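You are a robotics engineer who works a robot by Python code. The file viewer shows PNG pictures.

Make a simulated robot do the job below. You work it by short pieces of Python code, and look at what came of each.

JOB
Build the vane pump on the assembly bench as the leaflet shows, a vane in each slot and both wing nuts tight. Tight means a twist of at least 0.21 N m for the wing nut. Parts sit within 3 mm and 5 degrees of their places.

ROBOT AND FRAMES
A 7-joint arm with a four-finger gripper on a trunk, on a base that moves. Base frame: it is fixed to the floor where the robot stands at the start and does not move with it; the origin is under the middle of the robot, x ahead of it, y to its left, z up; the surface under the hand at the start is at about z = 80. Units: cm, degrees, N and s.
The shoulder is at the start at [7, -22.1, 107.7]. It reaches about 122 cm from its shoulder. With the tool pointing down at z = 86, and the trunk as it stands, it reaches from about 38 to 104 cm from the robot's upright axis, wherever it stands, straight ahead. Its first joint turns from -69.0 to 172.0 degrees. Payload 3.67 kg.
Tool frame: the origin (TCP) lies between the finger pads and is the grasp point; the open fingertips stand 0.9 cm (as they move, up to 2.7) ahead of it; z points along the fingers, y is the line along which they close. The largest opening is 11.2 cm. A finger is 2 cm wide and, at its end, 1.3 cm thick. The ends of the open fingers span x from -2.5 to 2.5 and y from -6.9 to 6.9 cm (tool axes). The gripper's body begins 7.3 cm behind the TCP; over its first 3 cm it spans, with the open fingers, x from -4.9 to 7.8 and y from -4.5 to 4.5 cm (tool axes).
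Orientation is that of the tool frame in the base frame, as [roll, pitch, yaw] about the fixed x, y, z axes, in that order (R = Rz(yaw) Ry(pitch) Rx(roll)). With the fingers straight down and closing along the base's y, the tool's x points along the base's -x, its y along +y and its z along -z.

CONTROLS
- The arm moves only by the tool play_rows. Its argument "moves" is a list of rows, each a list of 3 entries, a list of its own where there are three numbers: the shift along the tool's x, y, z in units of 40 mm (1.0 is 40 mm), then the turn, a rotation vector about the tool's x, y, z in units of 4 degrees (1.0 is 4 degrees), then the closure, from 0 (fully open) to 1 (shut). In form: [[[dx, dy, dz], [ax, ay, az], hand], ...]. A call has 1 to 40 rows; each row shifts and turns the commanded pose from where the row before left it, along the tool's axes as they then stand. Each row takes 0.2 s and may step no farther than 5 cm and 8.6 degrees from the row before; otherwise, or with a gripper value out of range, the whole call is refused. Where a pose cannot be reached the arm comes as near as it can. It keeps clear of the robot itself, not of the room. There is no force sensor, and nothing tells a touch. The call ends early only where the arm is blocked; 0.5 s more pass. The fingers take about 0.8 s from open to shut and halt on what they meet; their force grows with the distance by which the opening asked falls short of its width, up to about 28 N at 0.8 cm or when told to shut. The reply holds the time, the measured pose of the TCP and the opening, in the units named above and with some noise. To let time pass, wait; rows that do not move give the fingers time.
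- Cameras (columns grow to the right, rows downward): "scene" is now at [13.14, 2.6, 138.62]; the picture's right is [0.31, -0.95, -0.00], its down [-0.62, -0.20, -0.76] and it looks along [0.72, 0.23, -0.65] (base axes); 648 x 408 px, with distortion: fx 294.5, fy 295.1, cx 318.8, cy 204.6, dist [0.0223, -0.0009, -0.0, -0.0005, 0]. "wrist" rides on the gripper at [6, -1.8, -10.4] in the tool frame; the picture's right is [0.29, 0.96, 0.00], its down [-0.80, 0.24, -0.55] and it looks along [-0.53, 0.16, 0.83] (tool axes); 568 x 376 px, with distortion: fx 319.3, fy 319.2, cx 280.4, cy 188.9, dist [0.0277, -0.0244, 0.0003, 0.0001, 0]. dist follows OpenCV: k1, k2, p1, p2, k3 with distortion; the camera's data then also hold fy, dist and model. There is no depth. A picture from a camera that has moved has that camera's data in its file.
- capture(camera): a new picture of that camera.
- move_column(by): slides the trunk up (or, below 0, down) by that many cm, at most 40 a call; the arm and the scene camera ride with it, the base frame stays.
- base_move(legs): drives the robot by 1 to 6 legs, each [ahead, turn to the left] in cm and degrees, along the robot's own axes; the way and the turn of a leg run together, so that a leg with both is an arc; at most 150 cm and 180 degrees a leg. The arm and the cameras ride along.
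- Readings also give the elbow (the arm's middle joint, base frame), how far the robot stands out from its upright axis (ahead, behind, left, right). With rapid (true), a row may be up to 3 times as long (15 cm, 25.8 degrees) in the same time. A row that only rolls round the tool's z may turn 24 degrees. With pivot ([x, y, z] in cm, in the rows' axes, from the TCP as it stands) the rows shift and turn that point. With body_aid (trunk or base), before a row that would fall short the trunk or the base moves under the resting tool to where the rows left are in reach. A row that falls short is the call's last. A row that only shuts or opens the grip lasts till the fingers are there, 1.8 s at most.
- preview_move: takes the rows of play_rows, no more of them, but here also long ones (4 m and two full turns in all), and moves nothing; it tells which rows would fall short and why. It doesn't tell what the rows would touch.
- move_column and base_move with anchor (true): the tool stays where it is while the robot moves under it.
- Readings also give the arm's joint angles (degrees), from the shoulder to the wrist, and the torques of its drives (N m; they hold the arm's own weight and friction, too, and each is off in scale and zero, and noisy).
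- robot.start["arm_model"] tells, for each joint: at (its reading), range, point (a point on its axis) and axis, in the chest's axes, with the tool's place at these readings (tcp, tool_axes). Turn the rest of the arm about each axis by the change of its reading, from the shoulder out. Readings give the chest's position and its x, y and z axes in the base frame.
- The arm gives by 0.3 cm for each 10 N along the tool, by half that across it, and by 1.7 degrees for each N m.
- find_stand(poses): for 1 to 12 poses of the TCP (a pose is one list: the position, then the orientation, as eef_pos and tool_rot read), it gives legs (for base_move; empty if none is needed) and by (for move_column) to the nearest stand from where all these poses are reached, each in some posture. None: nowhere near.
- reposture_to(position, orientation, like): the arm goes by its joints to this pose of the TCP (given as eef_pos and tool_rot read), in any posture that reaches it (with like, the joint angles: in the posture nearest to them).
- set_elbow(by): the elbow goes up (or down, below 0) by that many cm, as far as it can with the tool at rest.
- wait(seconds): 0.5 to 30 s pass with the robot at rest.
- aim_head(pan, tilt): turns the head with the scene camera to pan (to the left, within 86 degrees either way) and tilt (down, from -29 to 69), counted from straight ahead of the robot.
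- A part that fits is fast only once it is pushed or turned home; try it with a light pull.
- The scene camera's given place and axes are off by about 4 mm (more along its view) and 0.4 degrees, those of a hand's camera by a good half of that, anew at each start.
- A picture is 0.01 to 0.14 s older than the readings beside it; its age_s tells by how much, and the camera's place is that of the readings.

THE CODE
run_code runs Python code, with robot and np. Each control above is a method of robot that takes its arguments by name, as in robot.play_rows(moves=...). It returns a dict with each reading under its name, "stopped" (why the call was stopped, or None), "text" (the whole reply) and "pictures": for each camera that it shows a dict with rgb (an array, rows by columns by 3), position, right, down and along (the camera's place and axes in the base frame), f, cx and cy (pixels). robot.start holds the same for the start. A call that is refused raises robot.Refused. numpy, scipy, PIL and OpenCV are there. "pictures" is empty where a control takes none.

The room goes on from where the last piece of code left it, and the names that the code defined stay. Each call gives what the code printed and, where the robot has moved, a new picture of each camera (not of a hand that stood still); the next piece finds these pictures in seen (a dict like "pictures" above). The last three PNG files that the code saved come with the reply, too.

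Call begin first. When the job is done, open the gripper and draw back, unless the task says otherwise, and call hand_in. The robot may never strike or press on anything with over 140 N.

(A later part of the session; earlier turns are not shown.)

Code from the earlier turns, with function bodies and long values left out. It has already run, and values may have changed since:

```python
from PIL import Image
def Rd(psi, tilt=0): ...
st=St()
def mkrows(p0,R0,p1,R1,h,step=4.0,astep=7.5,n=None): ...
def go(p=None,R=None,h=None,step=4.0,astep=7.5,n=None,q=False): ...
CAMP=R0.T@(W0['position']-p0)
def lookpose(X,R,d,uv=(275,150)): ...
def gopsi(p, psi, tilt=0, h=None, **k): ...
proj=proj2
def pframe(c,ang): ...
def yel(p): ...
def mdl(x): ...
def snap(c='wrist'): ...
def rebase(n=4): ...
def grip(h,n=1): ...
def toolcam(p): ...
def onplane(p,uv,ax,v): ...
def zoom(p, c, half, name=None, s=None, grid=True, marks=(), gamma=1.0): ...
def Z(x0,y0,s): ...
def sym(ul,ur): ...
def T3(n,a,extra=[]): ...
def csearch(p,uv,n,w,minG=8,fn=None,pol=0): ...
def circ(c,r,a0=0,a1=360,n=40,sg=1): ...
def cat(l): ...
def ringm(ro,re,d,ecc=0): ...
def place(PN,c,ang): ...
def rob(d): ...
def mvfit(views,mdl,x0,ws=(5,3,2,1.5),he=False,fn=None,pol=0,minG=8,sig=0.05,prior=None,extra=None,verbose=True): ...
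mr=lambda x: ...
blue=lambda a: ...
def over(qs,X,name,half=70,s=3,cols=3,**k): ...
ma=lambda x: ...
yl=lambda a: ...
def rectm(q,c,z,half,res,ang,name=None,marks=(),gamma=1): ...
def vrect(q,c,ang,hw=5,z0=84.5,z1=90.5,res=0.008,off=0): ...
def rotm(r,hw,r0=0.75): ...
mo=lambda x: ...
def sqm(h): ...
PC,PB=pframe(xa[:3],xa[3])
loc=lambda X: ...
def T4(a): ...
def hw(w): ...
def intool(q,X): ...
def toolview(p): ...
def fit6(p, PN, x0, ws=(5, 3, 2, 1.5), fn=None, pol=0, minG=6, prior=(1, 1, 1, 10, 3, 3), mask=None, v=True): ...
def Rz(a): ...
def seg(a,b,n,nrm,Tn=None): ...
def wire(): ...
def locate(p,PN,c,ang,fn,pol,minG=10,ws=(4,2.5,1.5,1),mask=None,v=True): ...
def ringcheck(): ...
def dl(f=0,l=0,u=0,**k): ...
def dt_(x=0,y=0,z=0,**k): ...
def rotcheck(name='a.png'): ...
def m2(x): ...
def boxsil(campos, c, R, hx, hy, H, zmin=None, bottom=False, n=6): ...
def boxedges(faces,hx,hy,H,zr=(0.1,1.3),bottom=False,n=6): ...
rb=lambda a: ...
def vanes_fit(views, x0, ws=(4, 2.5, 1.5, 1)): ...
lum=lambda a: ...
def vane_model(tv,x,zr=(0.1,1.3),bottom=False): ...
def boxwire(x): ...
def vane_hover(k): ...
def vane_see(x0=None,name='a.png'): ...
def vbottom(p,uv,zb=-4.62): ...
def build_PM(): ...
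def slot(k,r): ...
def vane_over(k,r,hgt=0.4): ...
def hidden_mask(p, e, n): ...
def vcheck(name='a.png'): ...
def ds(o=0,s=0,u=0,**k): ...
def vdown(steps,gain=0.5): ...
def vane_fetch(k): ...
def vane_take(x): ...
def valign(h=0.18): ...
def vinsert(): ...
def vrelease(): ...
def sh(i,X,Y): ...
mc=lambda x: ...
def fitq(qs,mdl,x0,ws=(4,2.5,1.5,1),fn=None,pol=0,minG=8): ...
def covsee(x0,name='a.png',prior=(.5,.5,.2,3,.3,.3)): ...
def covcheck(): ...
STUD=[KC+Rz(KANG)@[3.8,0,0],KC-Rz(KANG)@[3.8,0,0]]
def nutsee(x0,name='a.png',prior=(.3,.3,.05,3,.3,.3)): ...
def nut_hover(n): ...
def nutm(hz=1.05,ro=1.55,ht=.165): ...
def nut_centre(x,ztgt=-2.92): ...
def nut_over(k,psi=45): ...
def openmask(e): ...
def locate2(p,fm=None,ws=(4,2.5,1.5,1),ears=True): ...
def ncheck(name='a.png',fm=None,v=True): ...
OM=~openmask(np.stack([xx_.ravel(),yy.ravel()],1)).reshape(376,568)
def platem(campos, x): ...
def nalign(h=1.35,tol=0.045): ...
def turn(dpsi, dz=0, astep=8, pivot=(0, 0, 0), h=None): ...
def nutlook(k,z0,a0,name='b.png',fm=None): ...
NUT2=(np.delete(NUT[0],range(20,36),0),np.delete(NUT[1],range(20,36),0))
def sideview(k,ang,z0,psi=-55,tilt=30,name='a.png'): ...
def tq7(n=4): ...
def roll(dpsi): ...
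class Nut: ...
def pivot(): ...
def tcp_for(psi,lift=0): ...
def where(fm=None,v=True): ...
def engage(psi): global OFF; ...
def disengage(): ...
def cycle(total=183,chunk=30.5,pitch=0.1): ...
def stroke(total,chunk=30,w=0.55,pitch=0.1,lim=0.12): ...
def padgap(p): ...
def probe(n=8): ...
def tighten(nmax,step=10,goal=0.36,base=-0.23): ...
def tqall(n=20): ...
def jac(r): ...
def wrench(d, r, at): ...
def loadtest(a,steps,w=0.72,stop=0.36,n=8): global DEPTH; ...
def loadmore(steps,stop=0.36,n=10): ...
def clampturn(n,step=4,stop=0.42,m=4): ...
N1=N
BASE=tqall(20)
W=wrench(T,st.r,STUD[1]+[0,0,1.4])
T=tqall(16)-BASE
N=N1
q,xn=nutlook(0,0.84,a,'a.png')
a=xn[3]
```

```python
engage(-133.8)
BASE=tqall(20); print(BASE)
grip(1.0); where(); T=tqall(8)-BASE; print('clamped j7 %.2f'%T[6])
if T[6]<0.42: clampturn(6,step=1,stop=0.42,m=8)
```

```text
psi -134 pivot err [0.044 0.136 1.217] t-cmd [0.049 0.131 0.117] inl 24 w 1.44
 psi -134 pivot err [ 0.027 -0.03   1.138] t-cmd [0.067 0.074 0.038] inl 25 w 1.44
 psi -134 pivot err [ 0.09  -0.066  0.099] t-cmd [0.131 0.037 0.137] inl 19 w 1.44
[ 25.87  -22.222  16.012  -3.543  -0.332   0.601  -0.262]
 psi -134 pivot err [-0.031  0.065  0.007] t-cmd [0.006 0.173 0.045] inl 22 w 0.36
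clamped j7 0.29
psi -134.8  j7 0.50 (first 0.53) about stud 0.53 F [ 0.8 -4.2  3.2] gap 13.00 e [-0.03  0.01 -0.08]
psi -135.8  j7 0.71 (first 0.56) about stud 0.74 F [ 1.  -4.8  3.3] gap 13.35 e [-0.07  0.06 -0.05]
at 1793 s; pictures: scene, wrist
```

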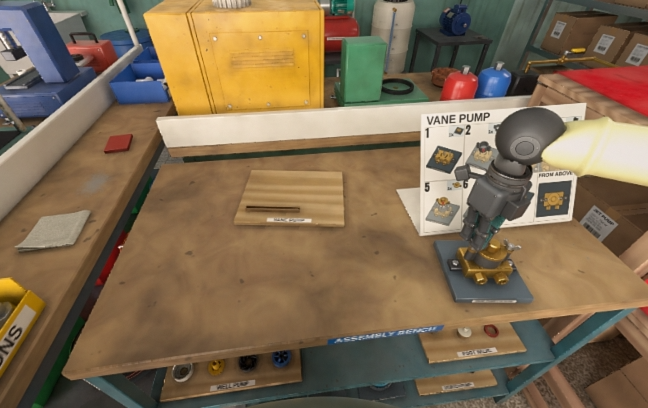

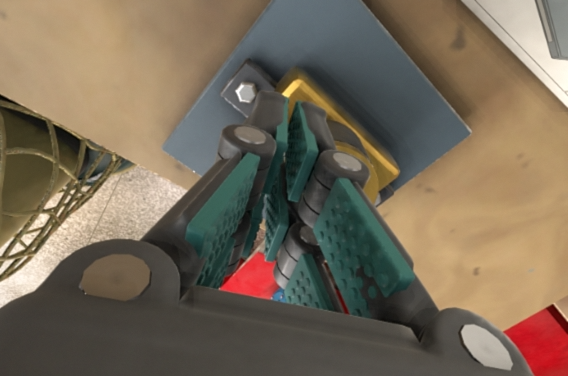

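```python
turn(1.5,0,pivot=pivot()); grip(hw(0.9)); q,xn=disengage(); print(N.log[-1])
go([*st.p[:2],98],h=0,q=True)
for psi,tilt in [(-55,30),(-160,0),(-160,20),(-110,30),(-130,30),(-200,30)]:
    R=Rd(psi,tilt);P=lookpose(np.r_[PC[:2],88.6],R,24,(275,120))
    print(psi,tilt,P, P+R@CAMP)
```

```text
nut hub top above cover 0.802 angle -133.4 xy [ 0.026 -0.004] inl 36 67
zoom b.png x0,y0,s= 210 86 8
(np.float64(1563.71965420561), np.float64(0.802), np.float64(-133.4))
-55 30 [65.283  6.414 97.668] [ 57.655  13.908 103.699]
-160 0 [ 72.247   0.998 100.461] [ 77.303   4.913 110.941]
-160 20 [75.923  2.336 98.922] [ 84.001   7.351 106.687]
-110 30 [72.597  7.578 97.668] [ 74.36   18.125 103.699]
-130 30 [75.045  6.251 97.668] [ 80.31   15.558 103.699]
-200 30 [77.664 -2.568 97.668] [ 88.211  -4.331 103.699]
at 1798 s; pictures: scene, wrist, b.png
```

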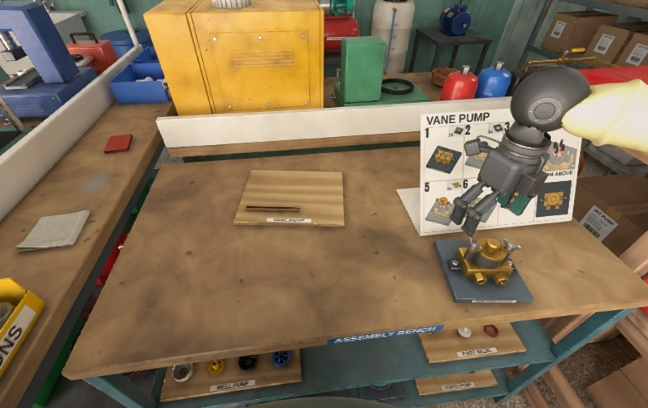

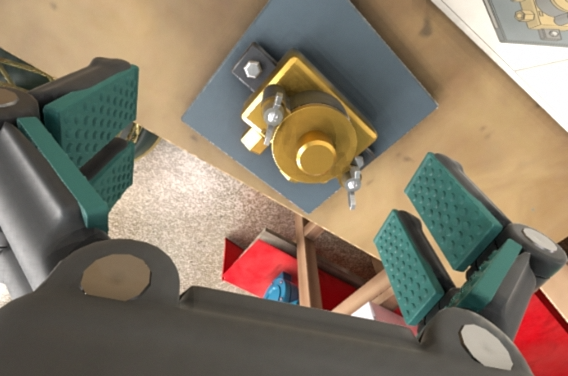

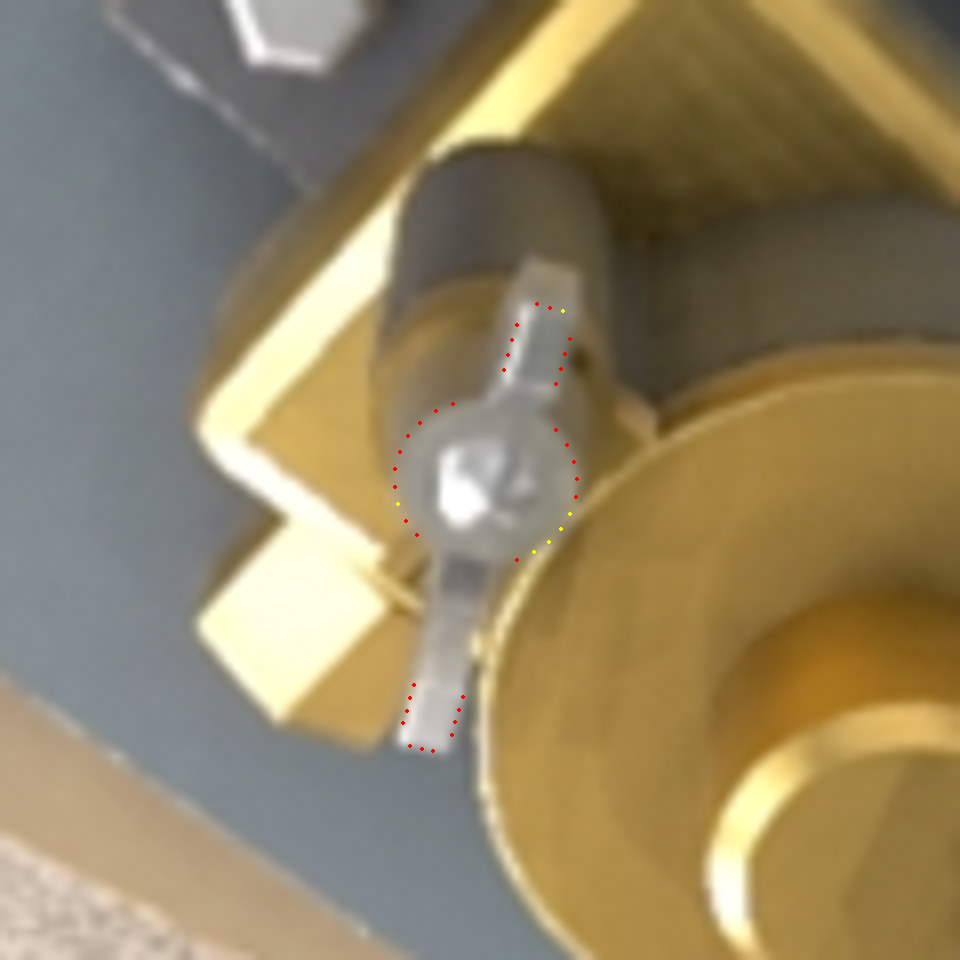

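```python
gopsi([PC[0],PC[1],98],20.6)
u=np.array([np.cos(np.radians(20.6)),np.sin(np.radians(20.6)),0])
best=None
for d in [8,6,4,2]:
    P=np.r_[PC[:2],96]-d*u
    r=robot.preview_move(moves=mkrows(st.p,st.R,P,st.R,st.h)); print(d,r['text'][:200])
    if 'every row' in r['text']: best=P; break
print(st.r['joint angles'], [ (j['range']) for j in robot.start['arm_model']['joints']] if 'joints' in robot.start['arm_model'] else robot.start['arm_model'])
```

```text
8 every row is in reach
[145.1, 81.8, 49.2, 130.4, 104.3, 96.2, -127.8] {'at': [128.66, -4.62, 93.79, 96.27, 128.35, 86.18, -79.12], 'range': [[-66.0, 170.0], [-23.0, 147.0], [-147.0, 147.0], [2.0, 144.0], [-164.0, 164.0], [-115.0, 115.0], [-172.0, 172.0]], 'point': [[6.98, -13.61, 0.01], [6.98, -22.14, 0.01], [19.12, -20.89, 9.73], [47.07, -14.32, 32.4], [46.97, 1.42, 33.64], [40.82, 33.4, 31.46], [40.82, 33.4, 25.96]], 'axis': [[0.0, -1.0, 0.0], [0.6248, 0.0, -0.7808], [0.7783, 0.0805, 0.6228], [-0.6193, -0.0658, 0.7824], [-0.1884, 0.9798, -0.0667], [-0.982, -0.1888, -0.0002], [0.0002, 0.0, -1.0]], 'slides': [False, False, False, False, False, False, False], 'tcp': [40.82, 33.4, 9.31], 'tool_axes': [[-1.0, 0.0, -0.0002], [0.0, 1.0, 0.0], [0.0002, 0.0, -1.0]]}
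at 1804 s; pictures: scene, wrist
```

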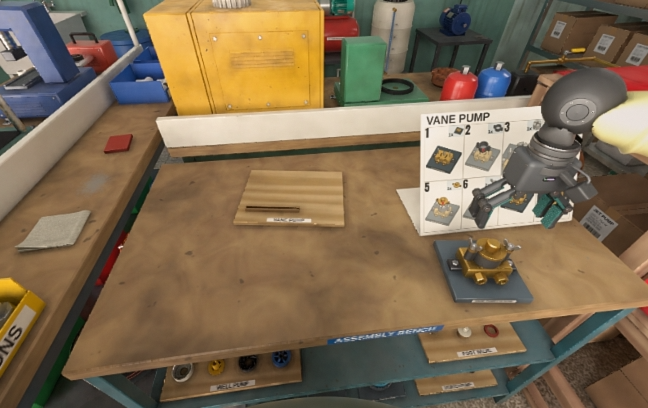

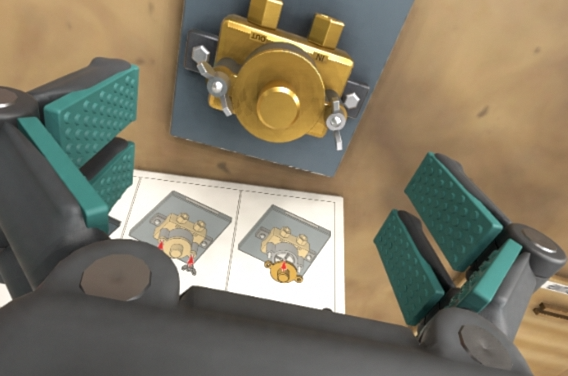

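```python
go(best,q=True,step=2.5)
p=snap(); q,X,x=locate2(p,OM,ws=(5,3,2,1.2))
for k,ang in [(0,-133.3),(1,-119.2)]:
    S=STUD[k]
    xn,Xn,inl=fit6(q,NUT2,[S[0],S[1],S[2]+.84,ang,0,0],ws=(5,3,2,1.2),fn=blue,pol=-1,minG=6,prior=(.02,.02,.3,10,.05,.05),v=False)
    print(k,'hub top %.3f'%(xn[2]-S[2]),'angle %.1f'%xn[3],xn[:2]-S[:2],inl.sum())
c=proj(q,np.r_[PC[:2],87.5])[0]; x0,y0=int(c[0]-100),int(c[1]-75)
im=Image.fromarray(p['rgb']).crop((x0,y0,x0+200,y0+150)).resize((1200,900),Image.BICUBIC).rotate(180); im.save('a.png')
```

```text
0 hub top 0.918 angle -133.6 [-0.01   0.009] 40
1 hub top 0.872 angle -117.5 [-0.01   0.009] 35
at 1806 s; pictures: scene, wrist, a.png
```

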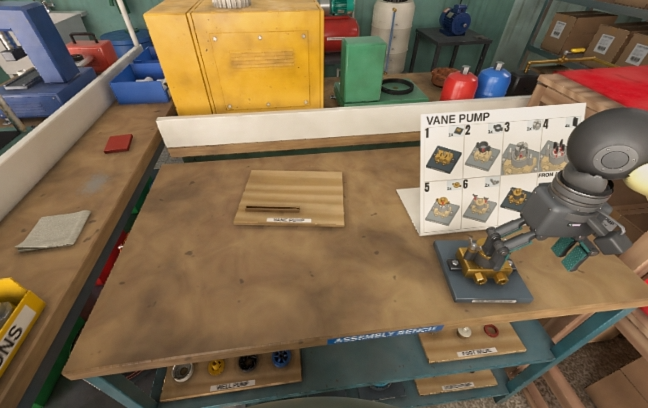

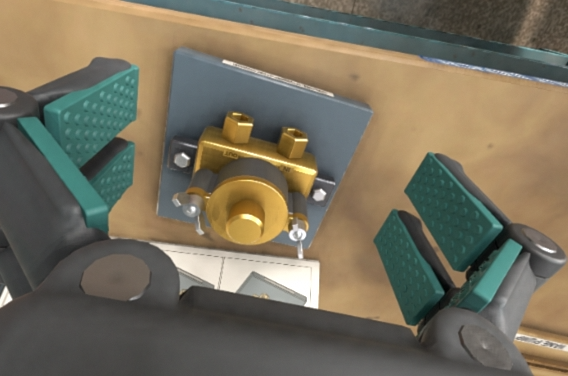

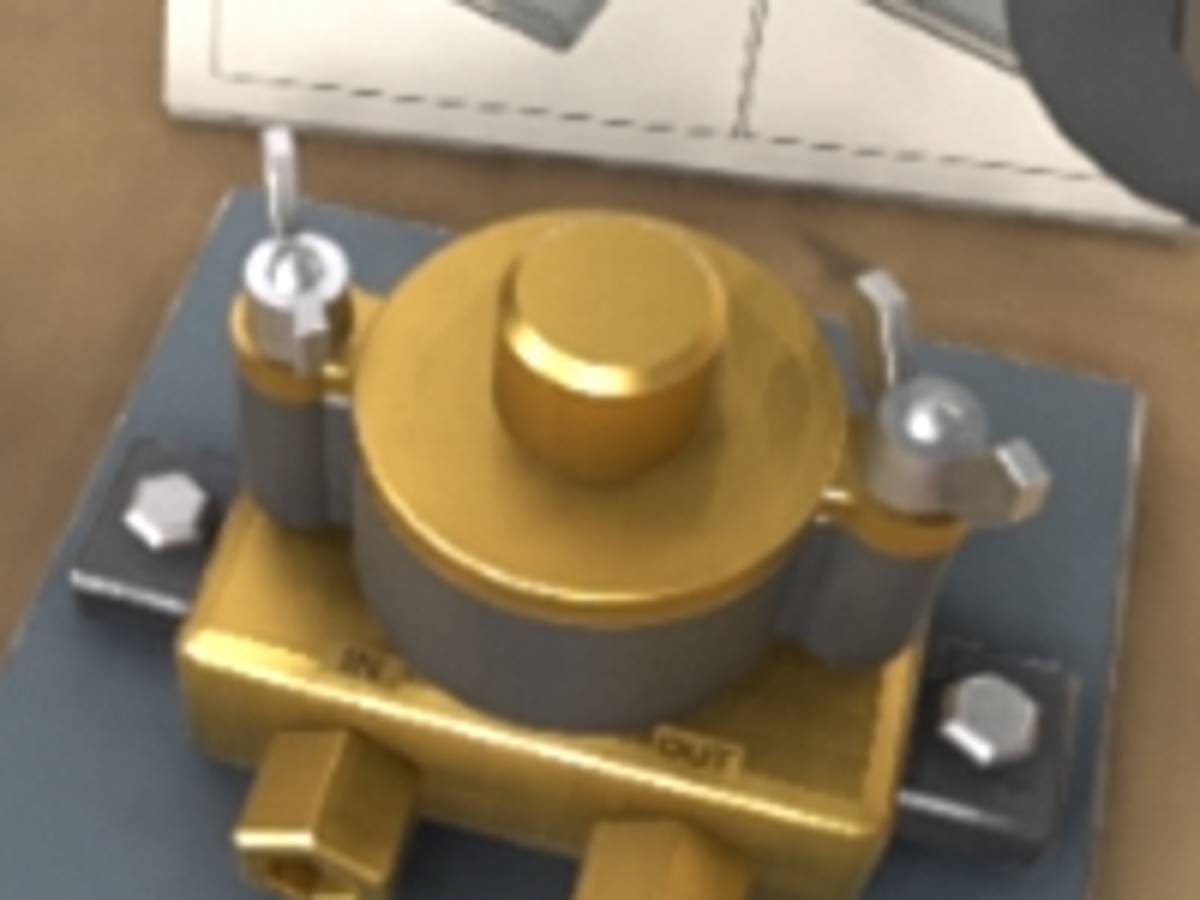

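```python
P1=np.r_[PC[:2],104]-3*u
P2=np.array([62,18,108.])
rows=mkrows(st.p,st.R,P1,st.R,0)+mkrows(P1,st.R,P2,st.R,0)
r=robot.preview_move(moves=rows); print(r['text'][:300])
if 'every row' in r['text']:
    go(P1,h=0,q=True,step=3); go(P2,h=0,step=3)
s=robot.capture(camera='scene')['pictures']['scene']
Image.fromarray(s['rgb']).resize((1296,816),Image.BICUBIC).save('a.png')
Image.fromarray(robot.start['pictures']['scene']['rgb']).resize((1296,816),Image.BICUBIC).save('b.png')
```

```text
every row is in reach
 t 1808.8 pos [ 62.26  18.01 107.89] psi 20.1 z [-0.001 -0.002 -1.   ] w 11.18 err [ 0.26  0.01 -0.11] aerr [-0.1  0.1 -0.5] stop None
at 1809 s; pictures: scene, wrist, a.png, b.png
```

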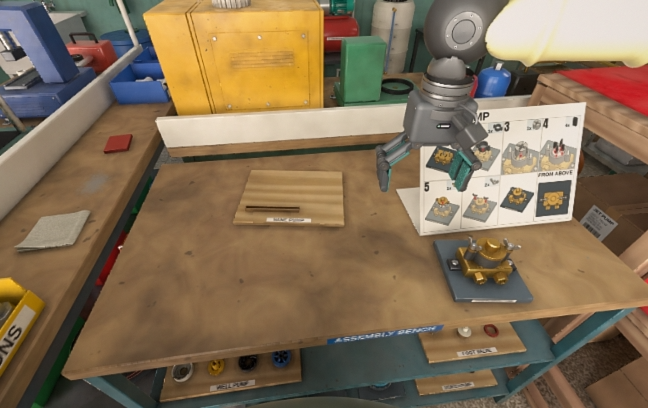

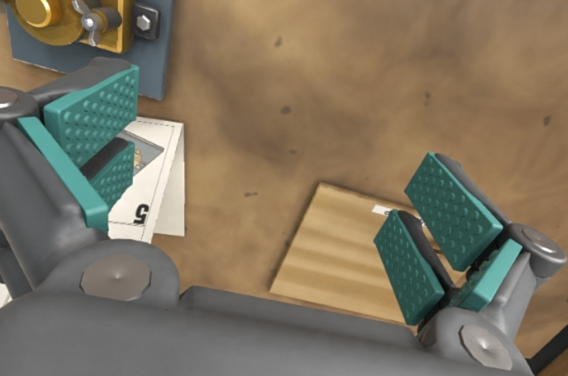

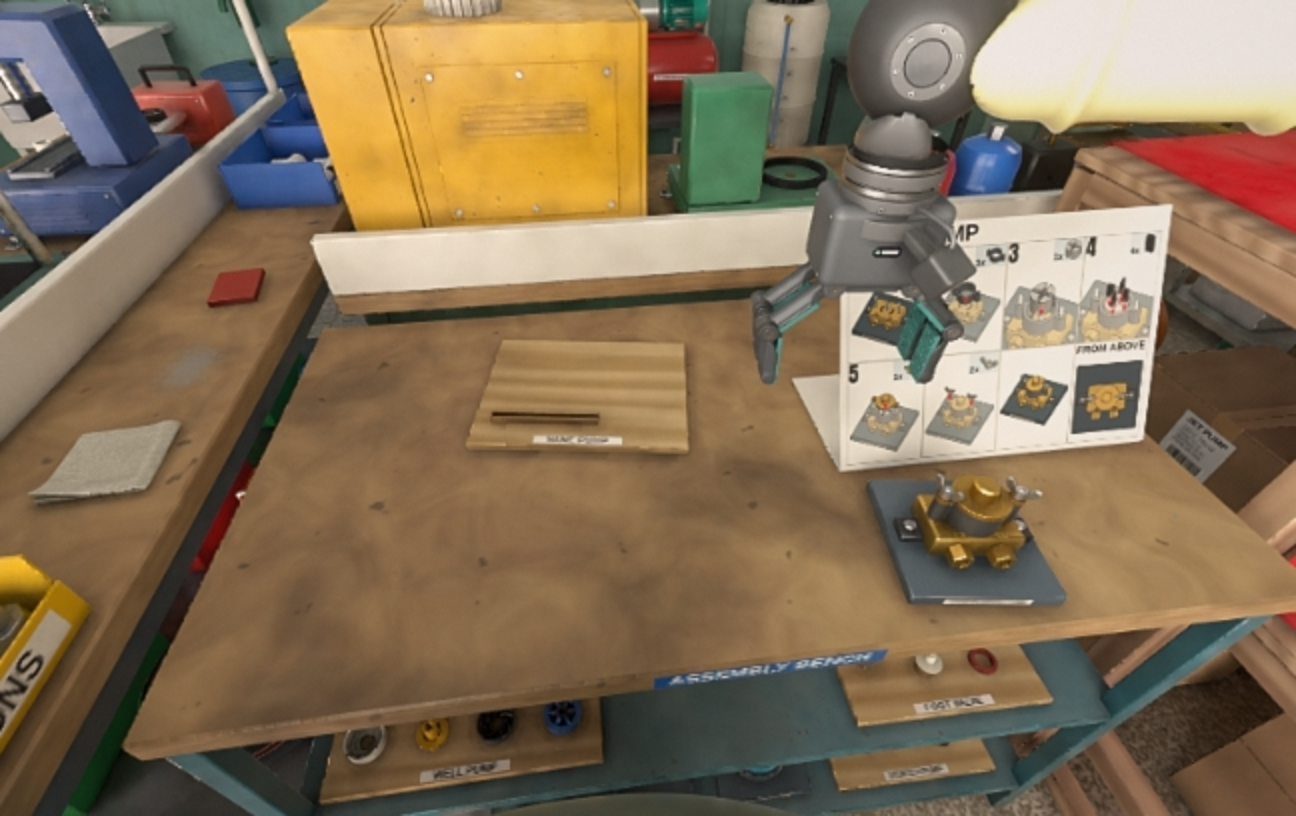

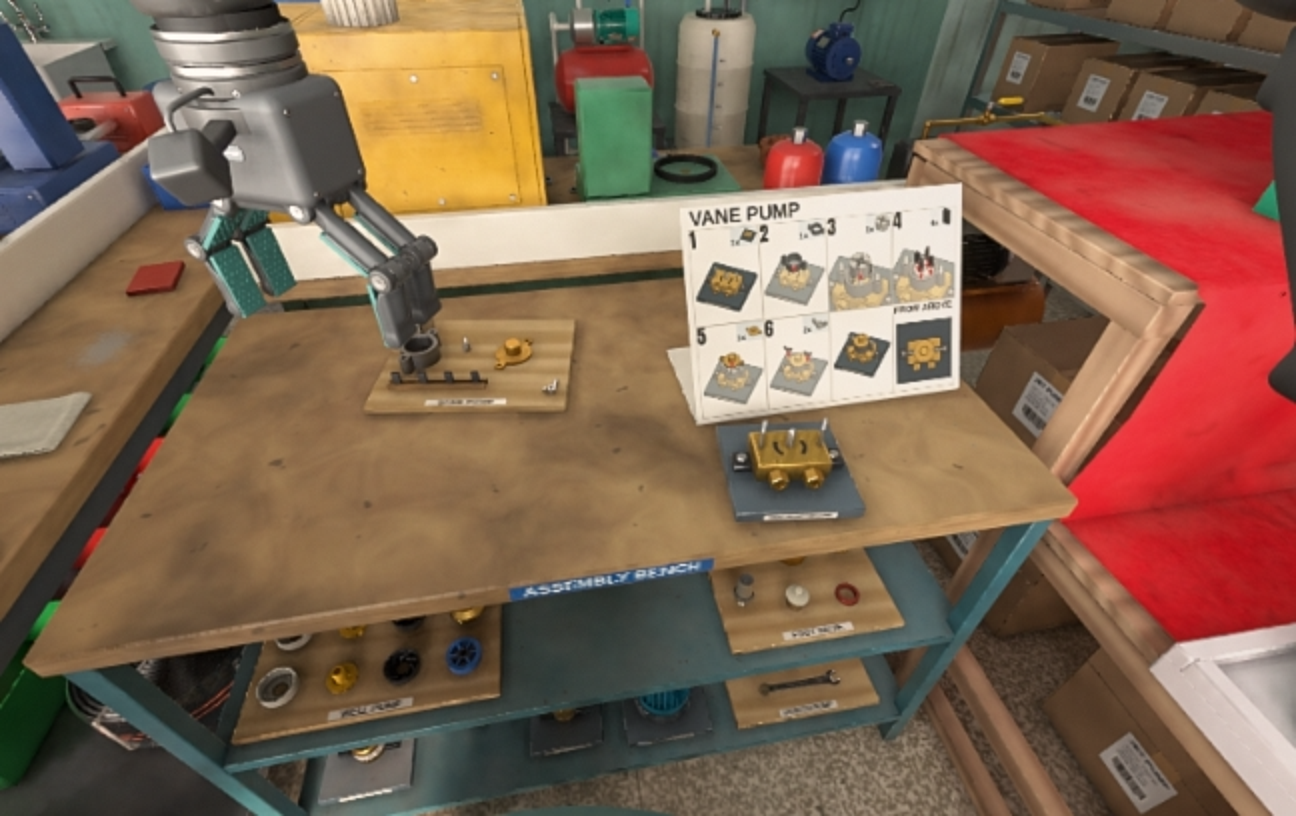

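Request:
hand_in()

```text
Handed in.
```

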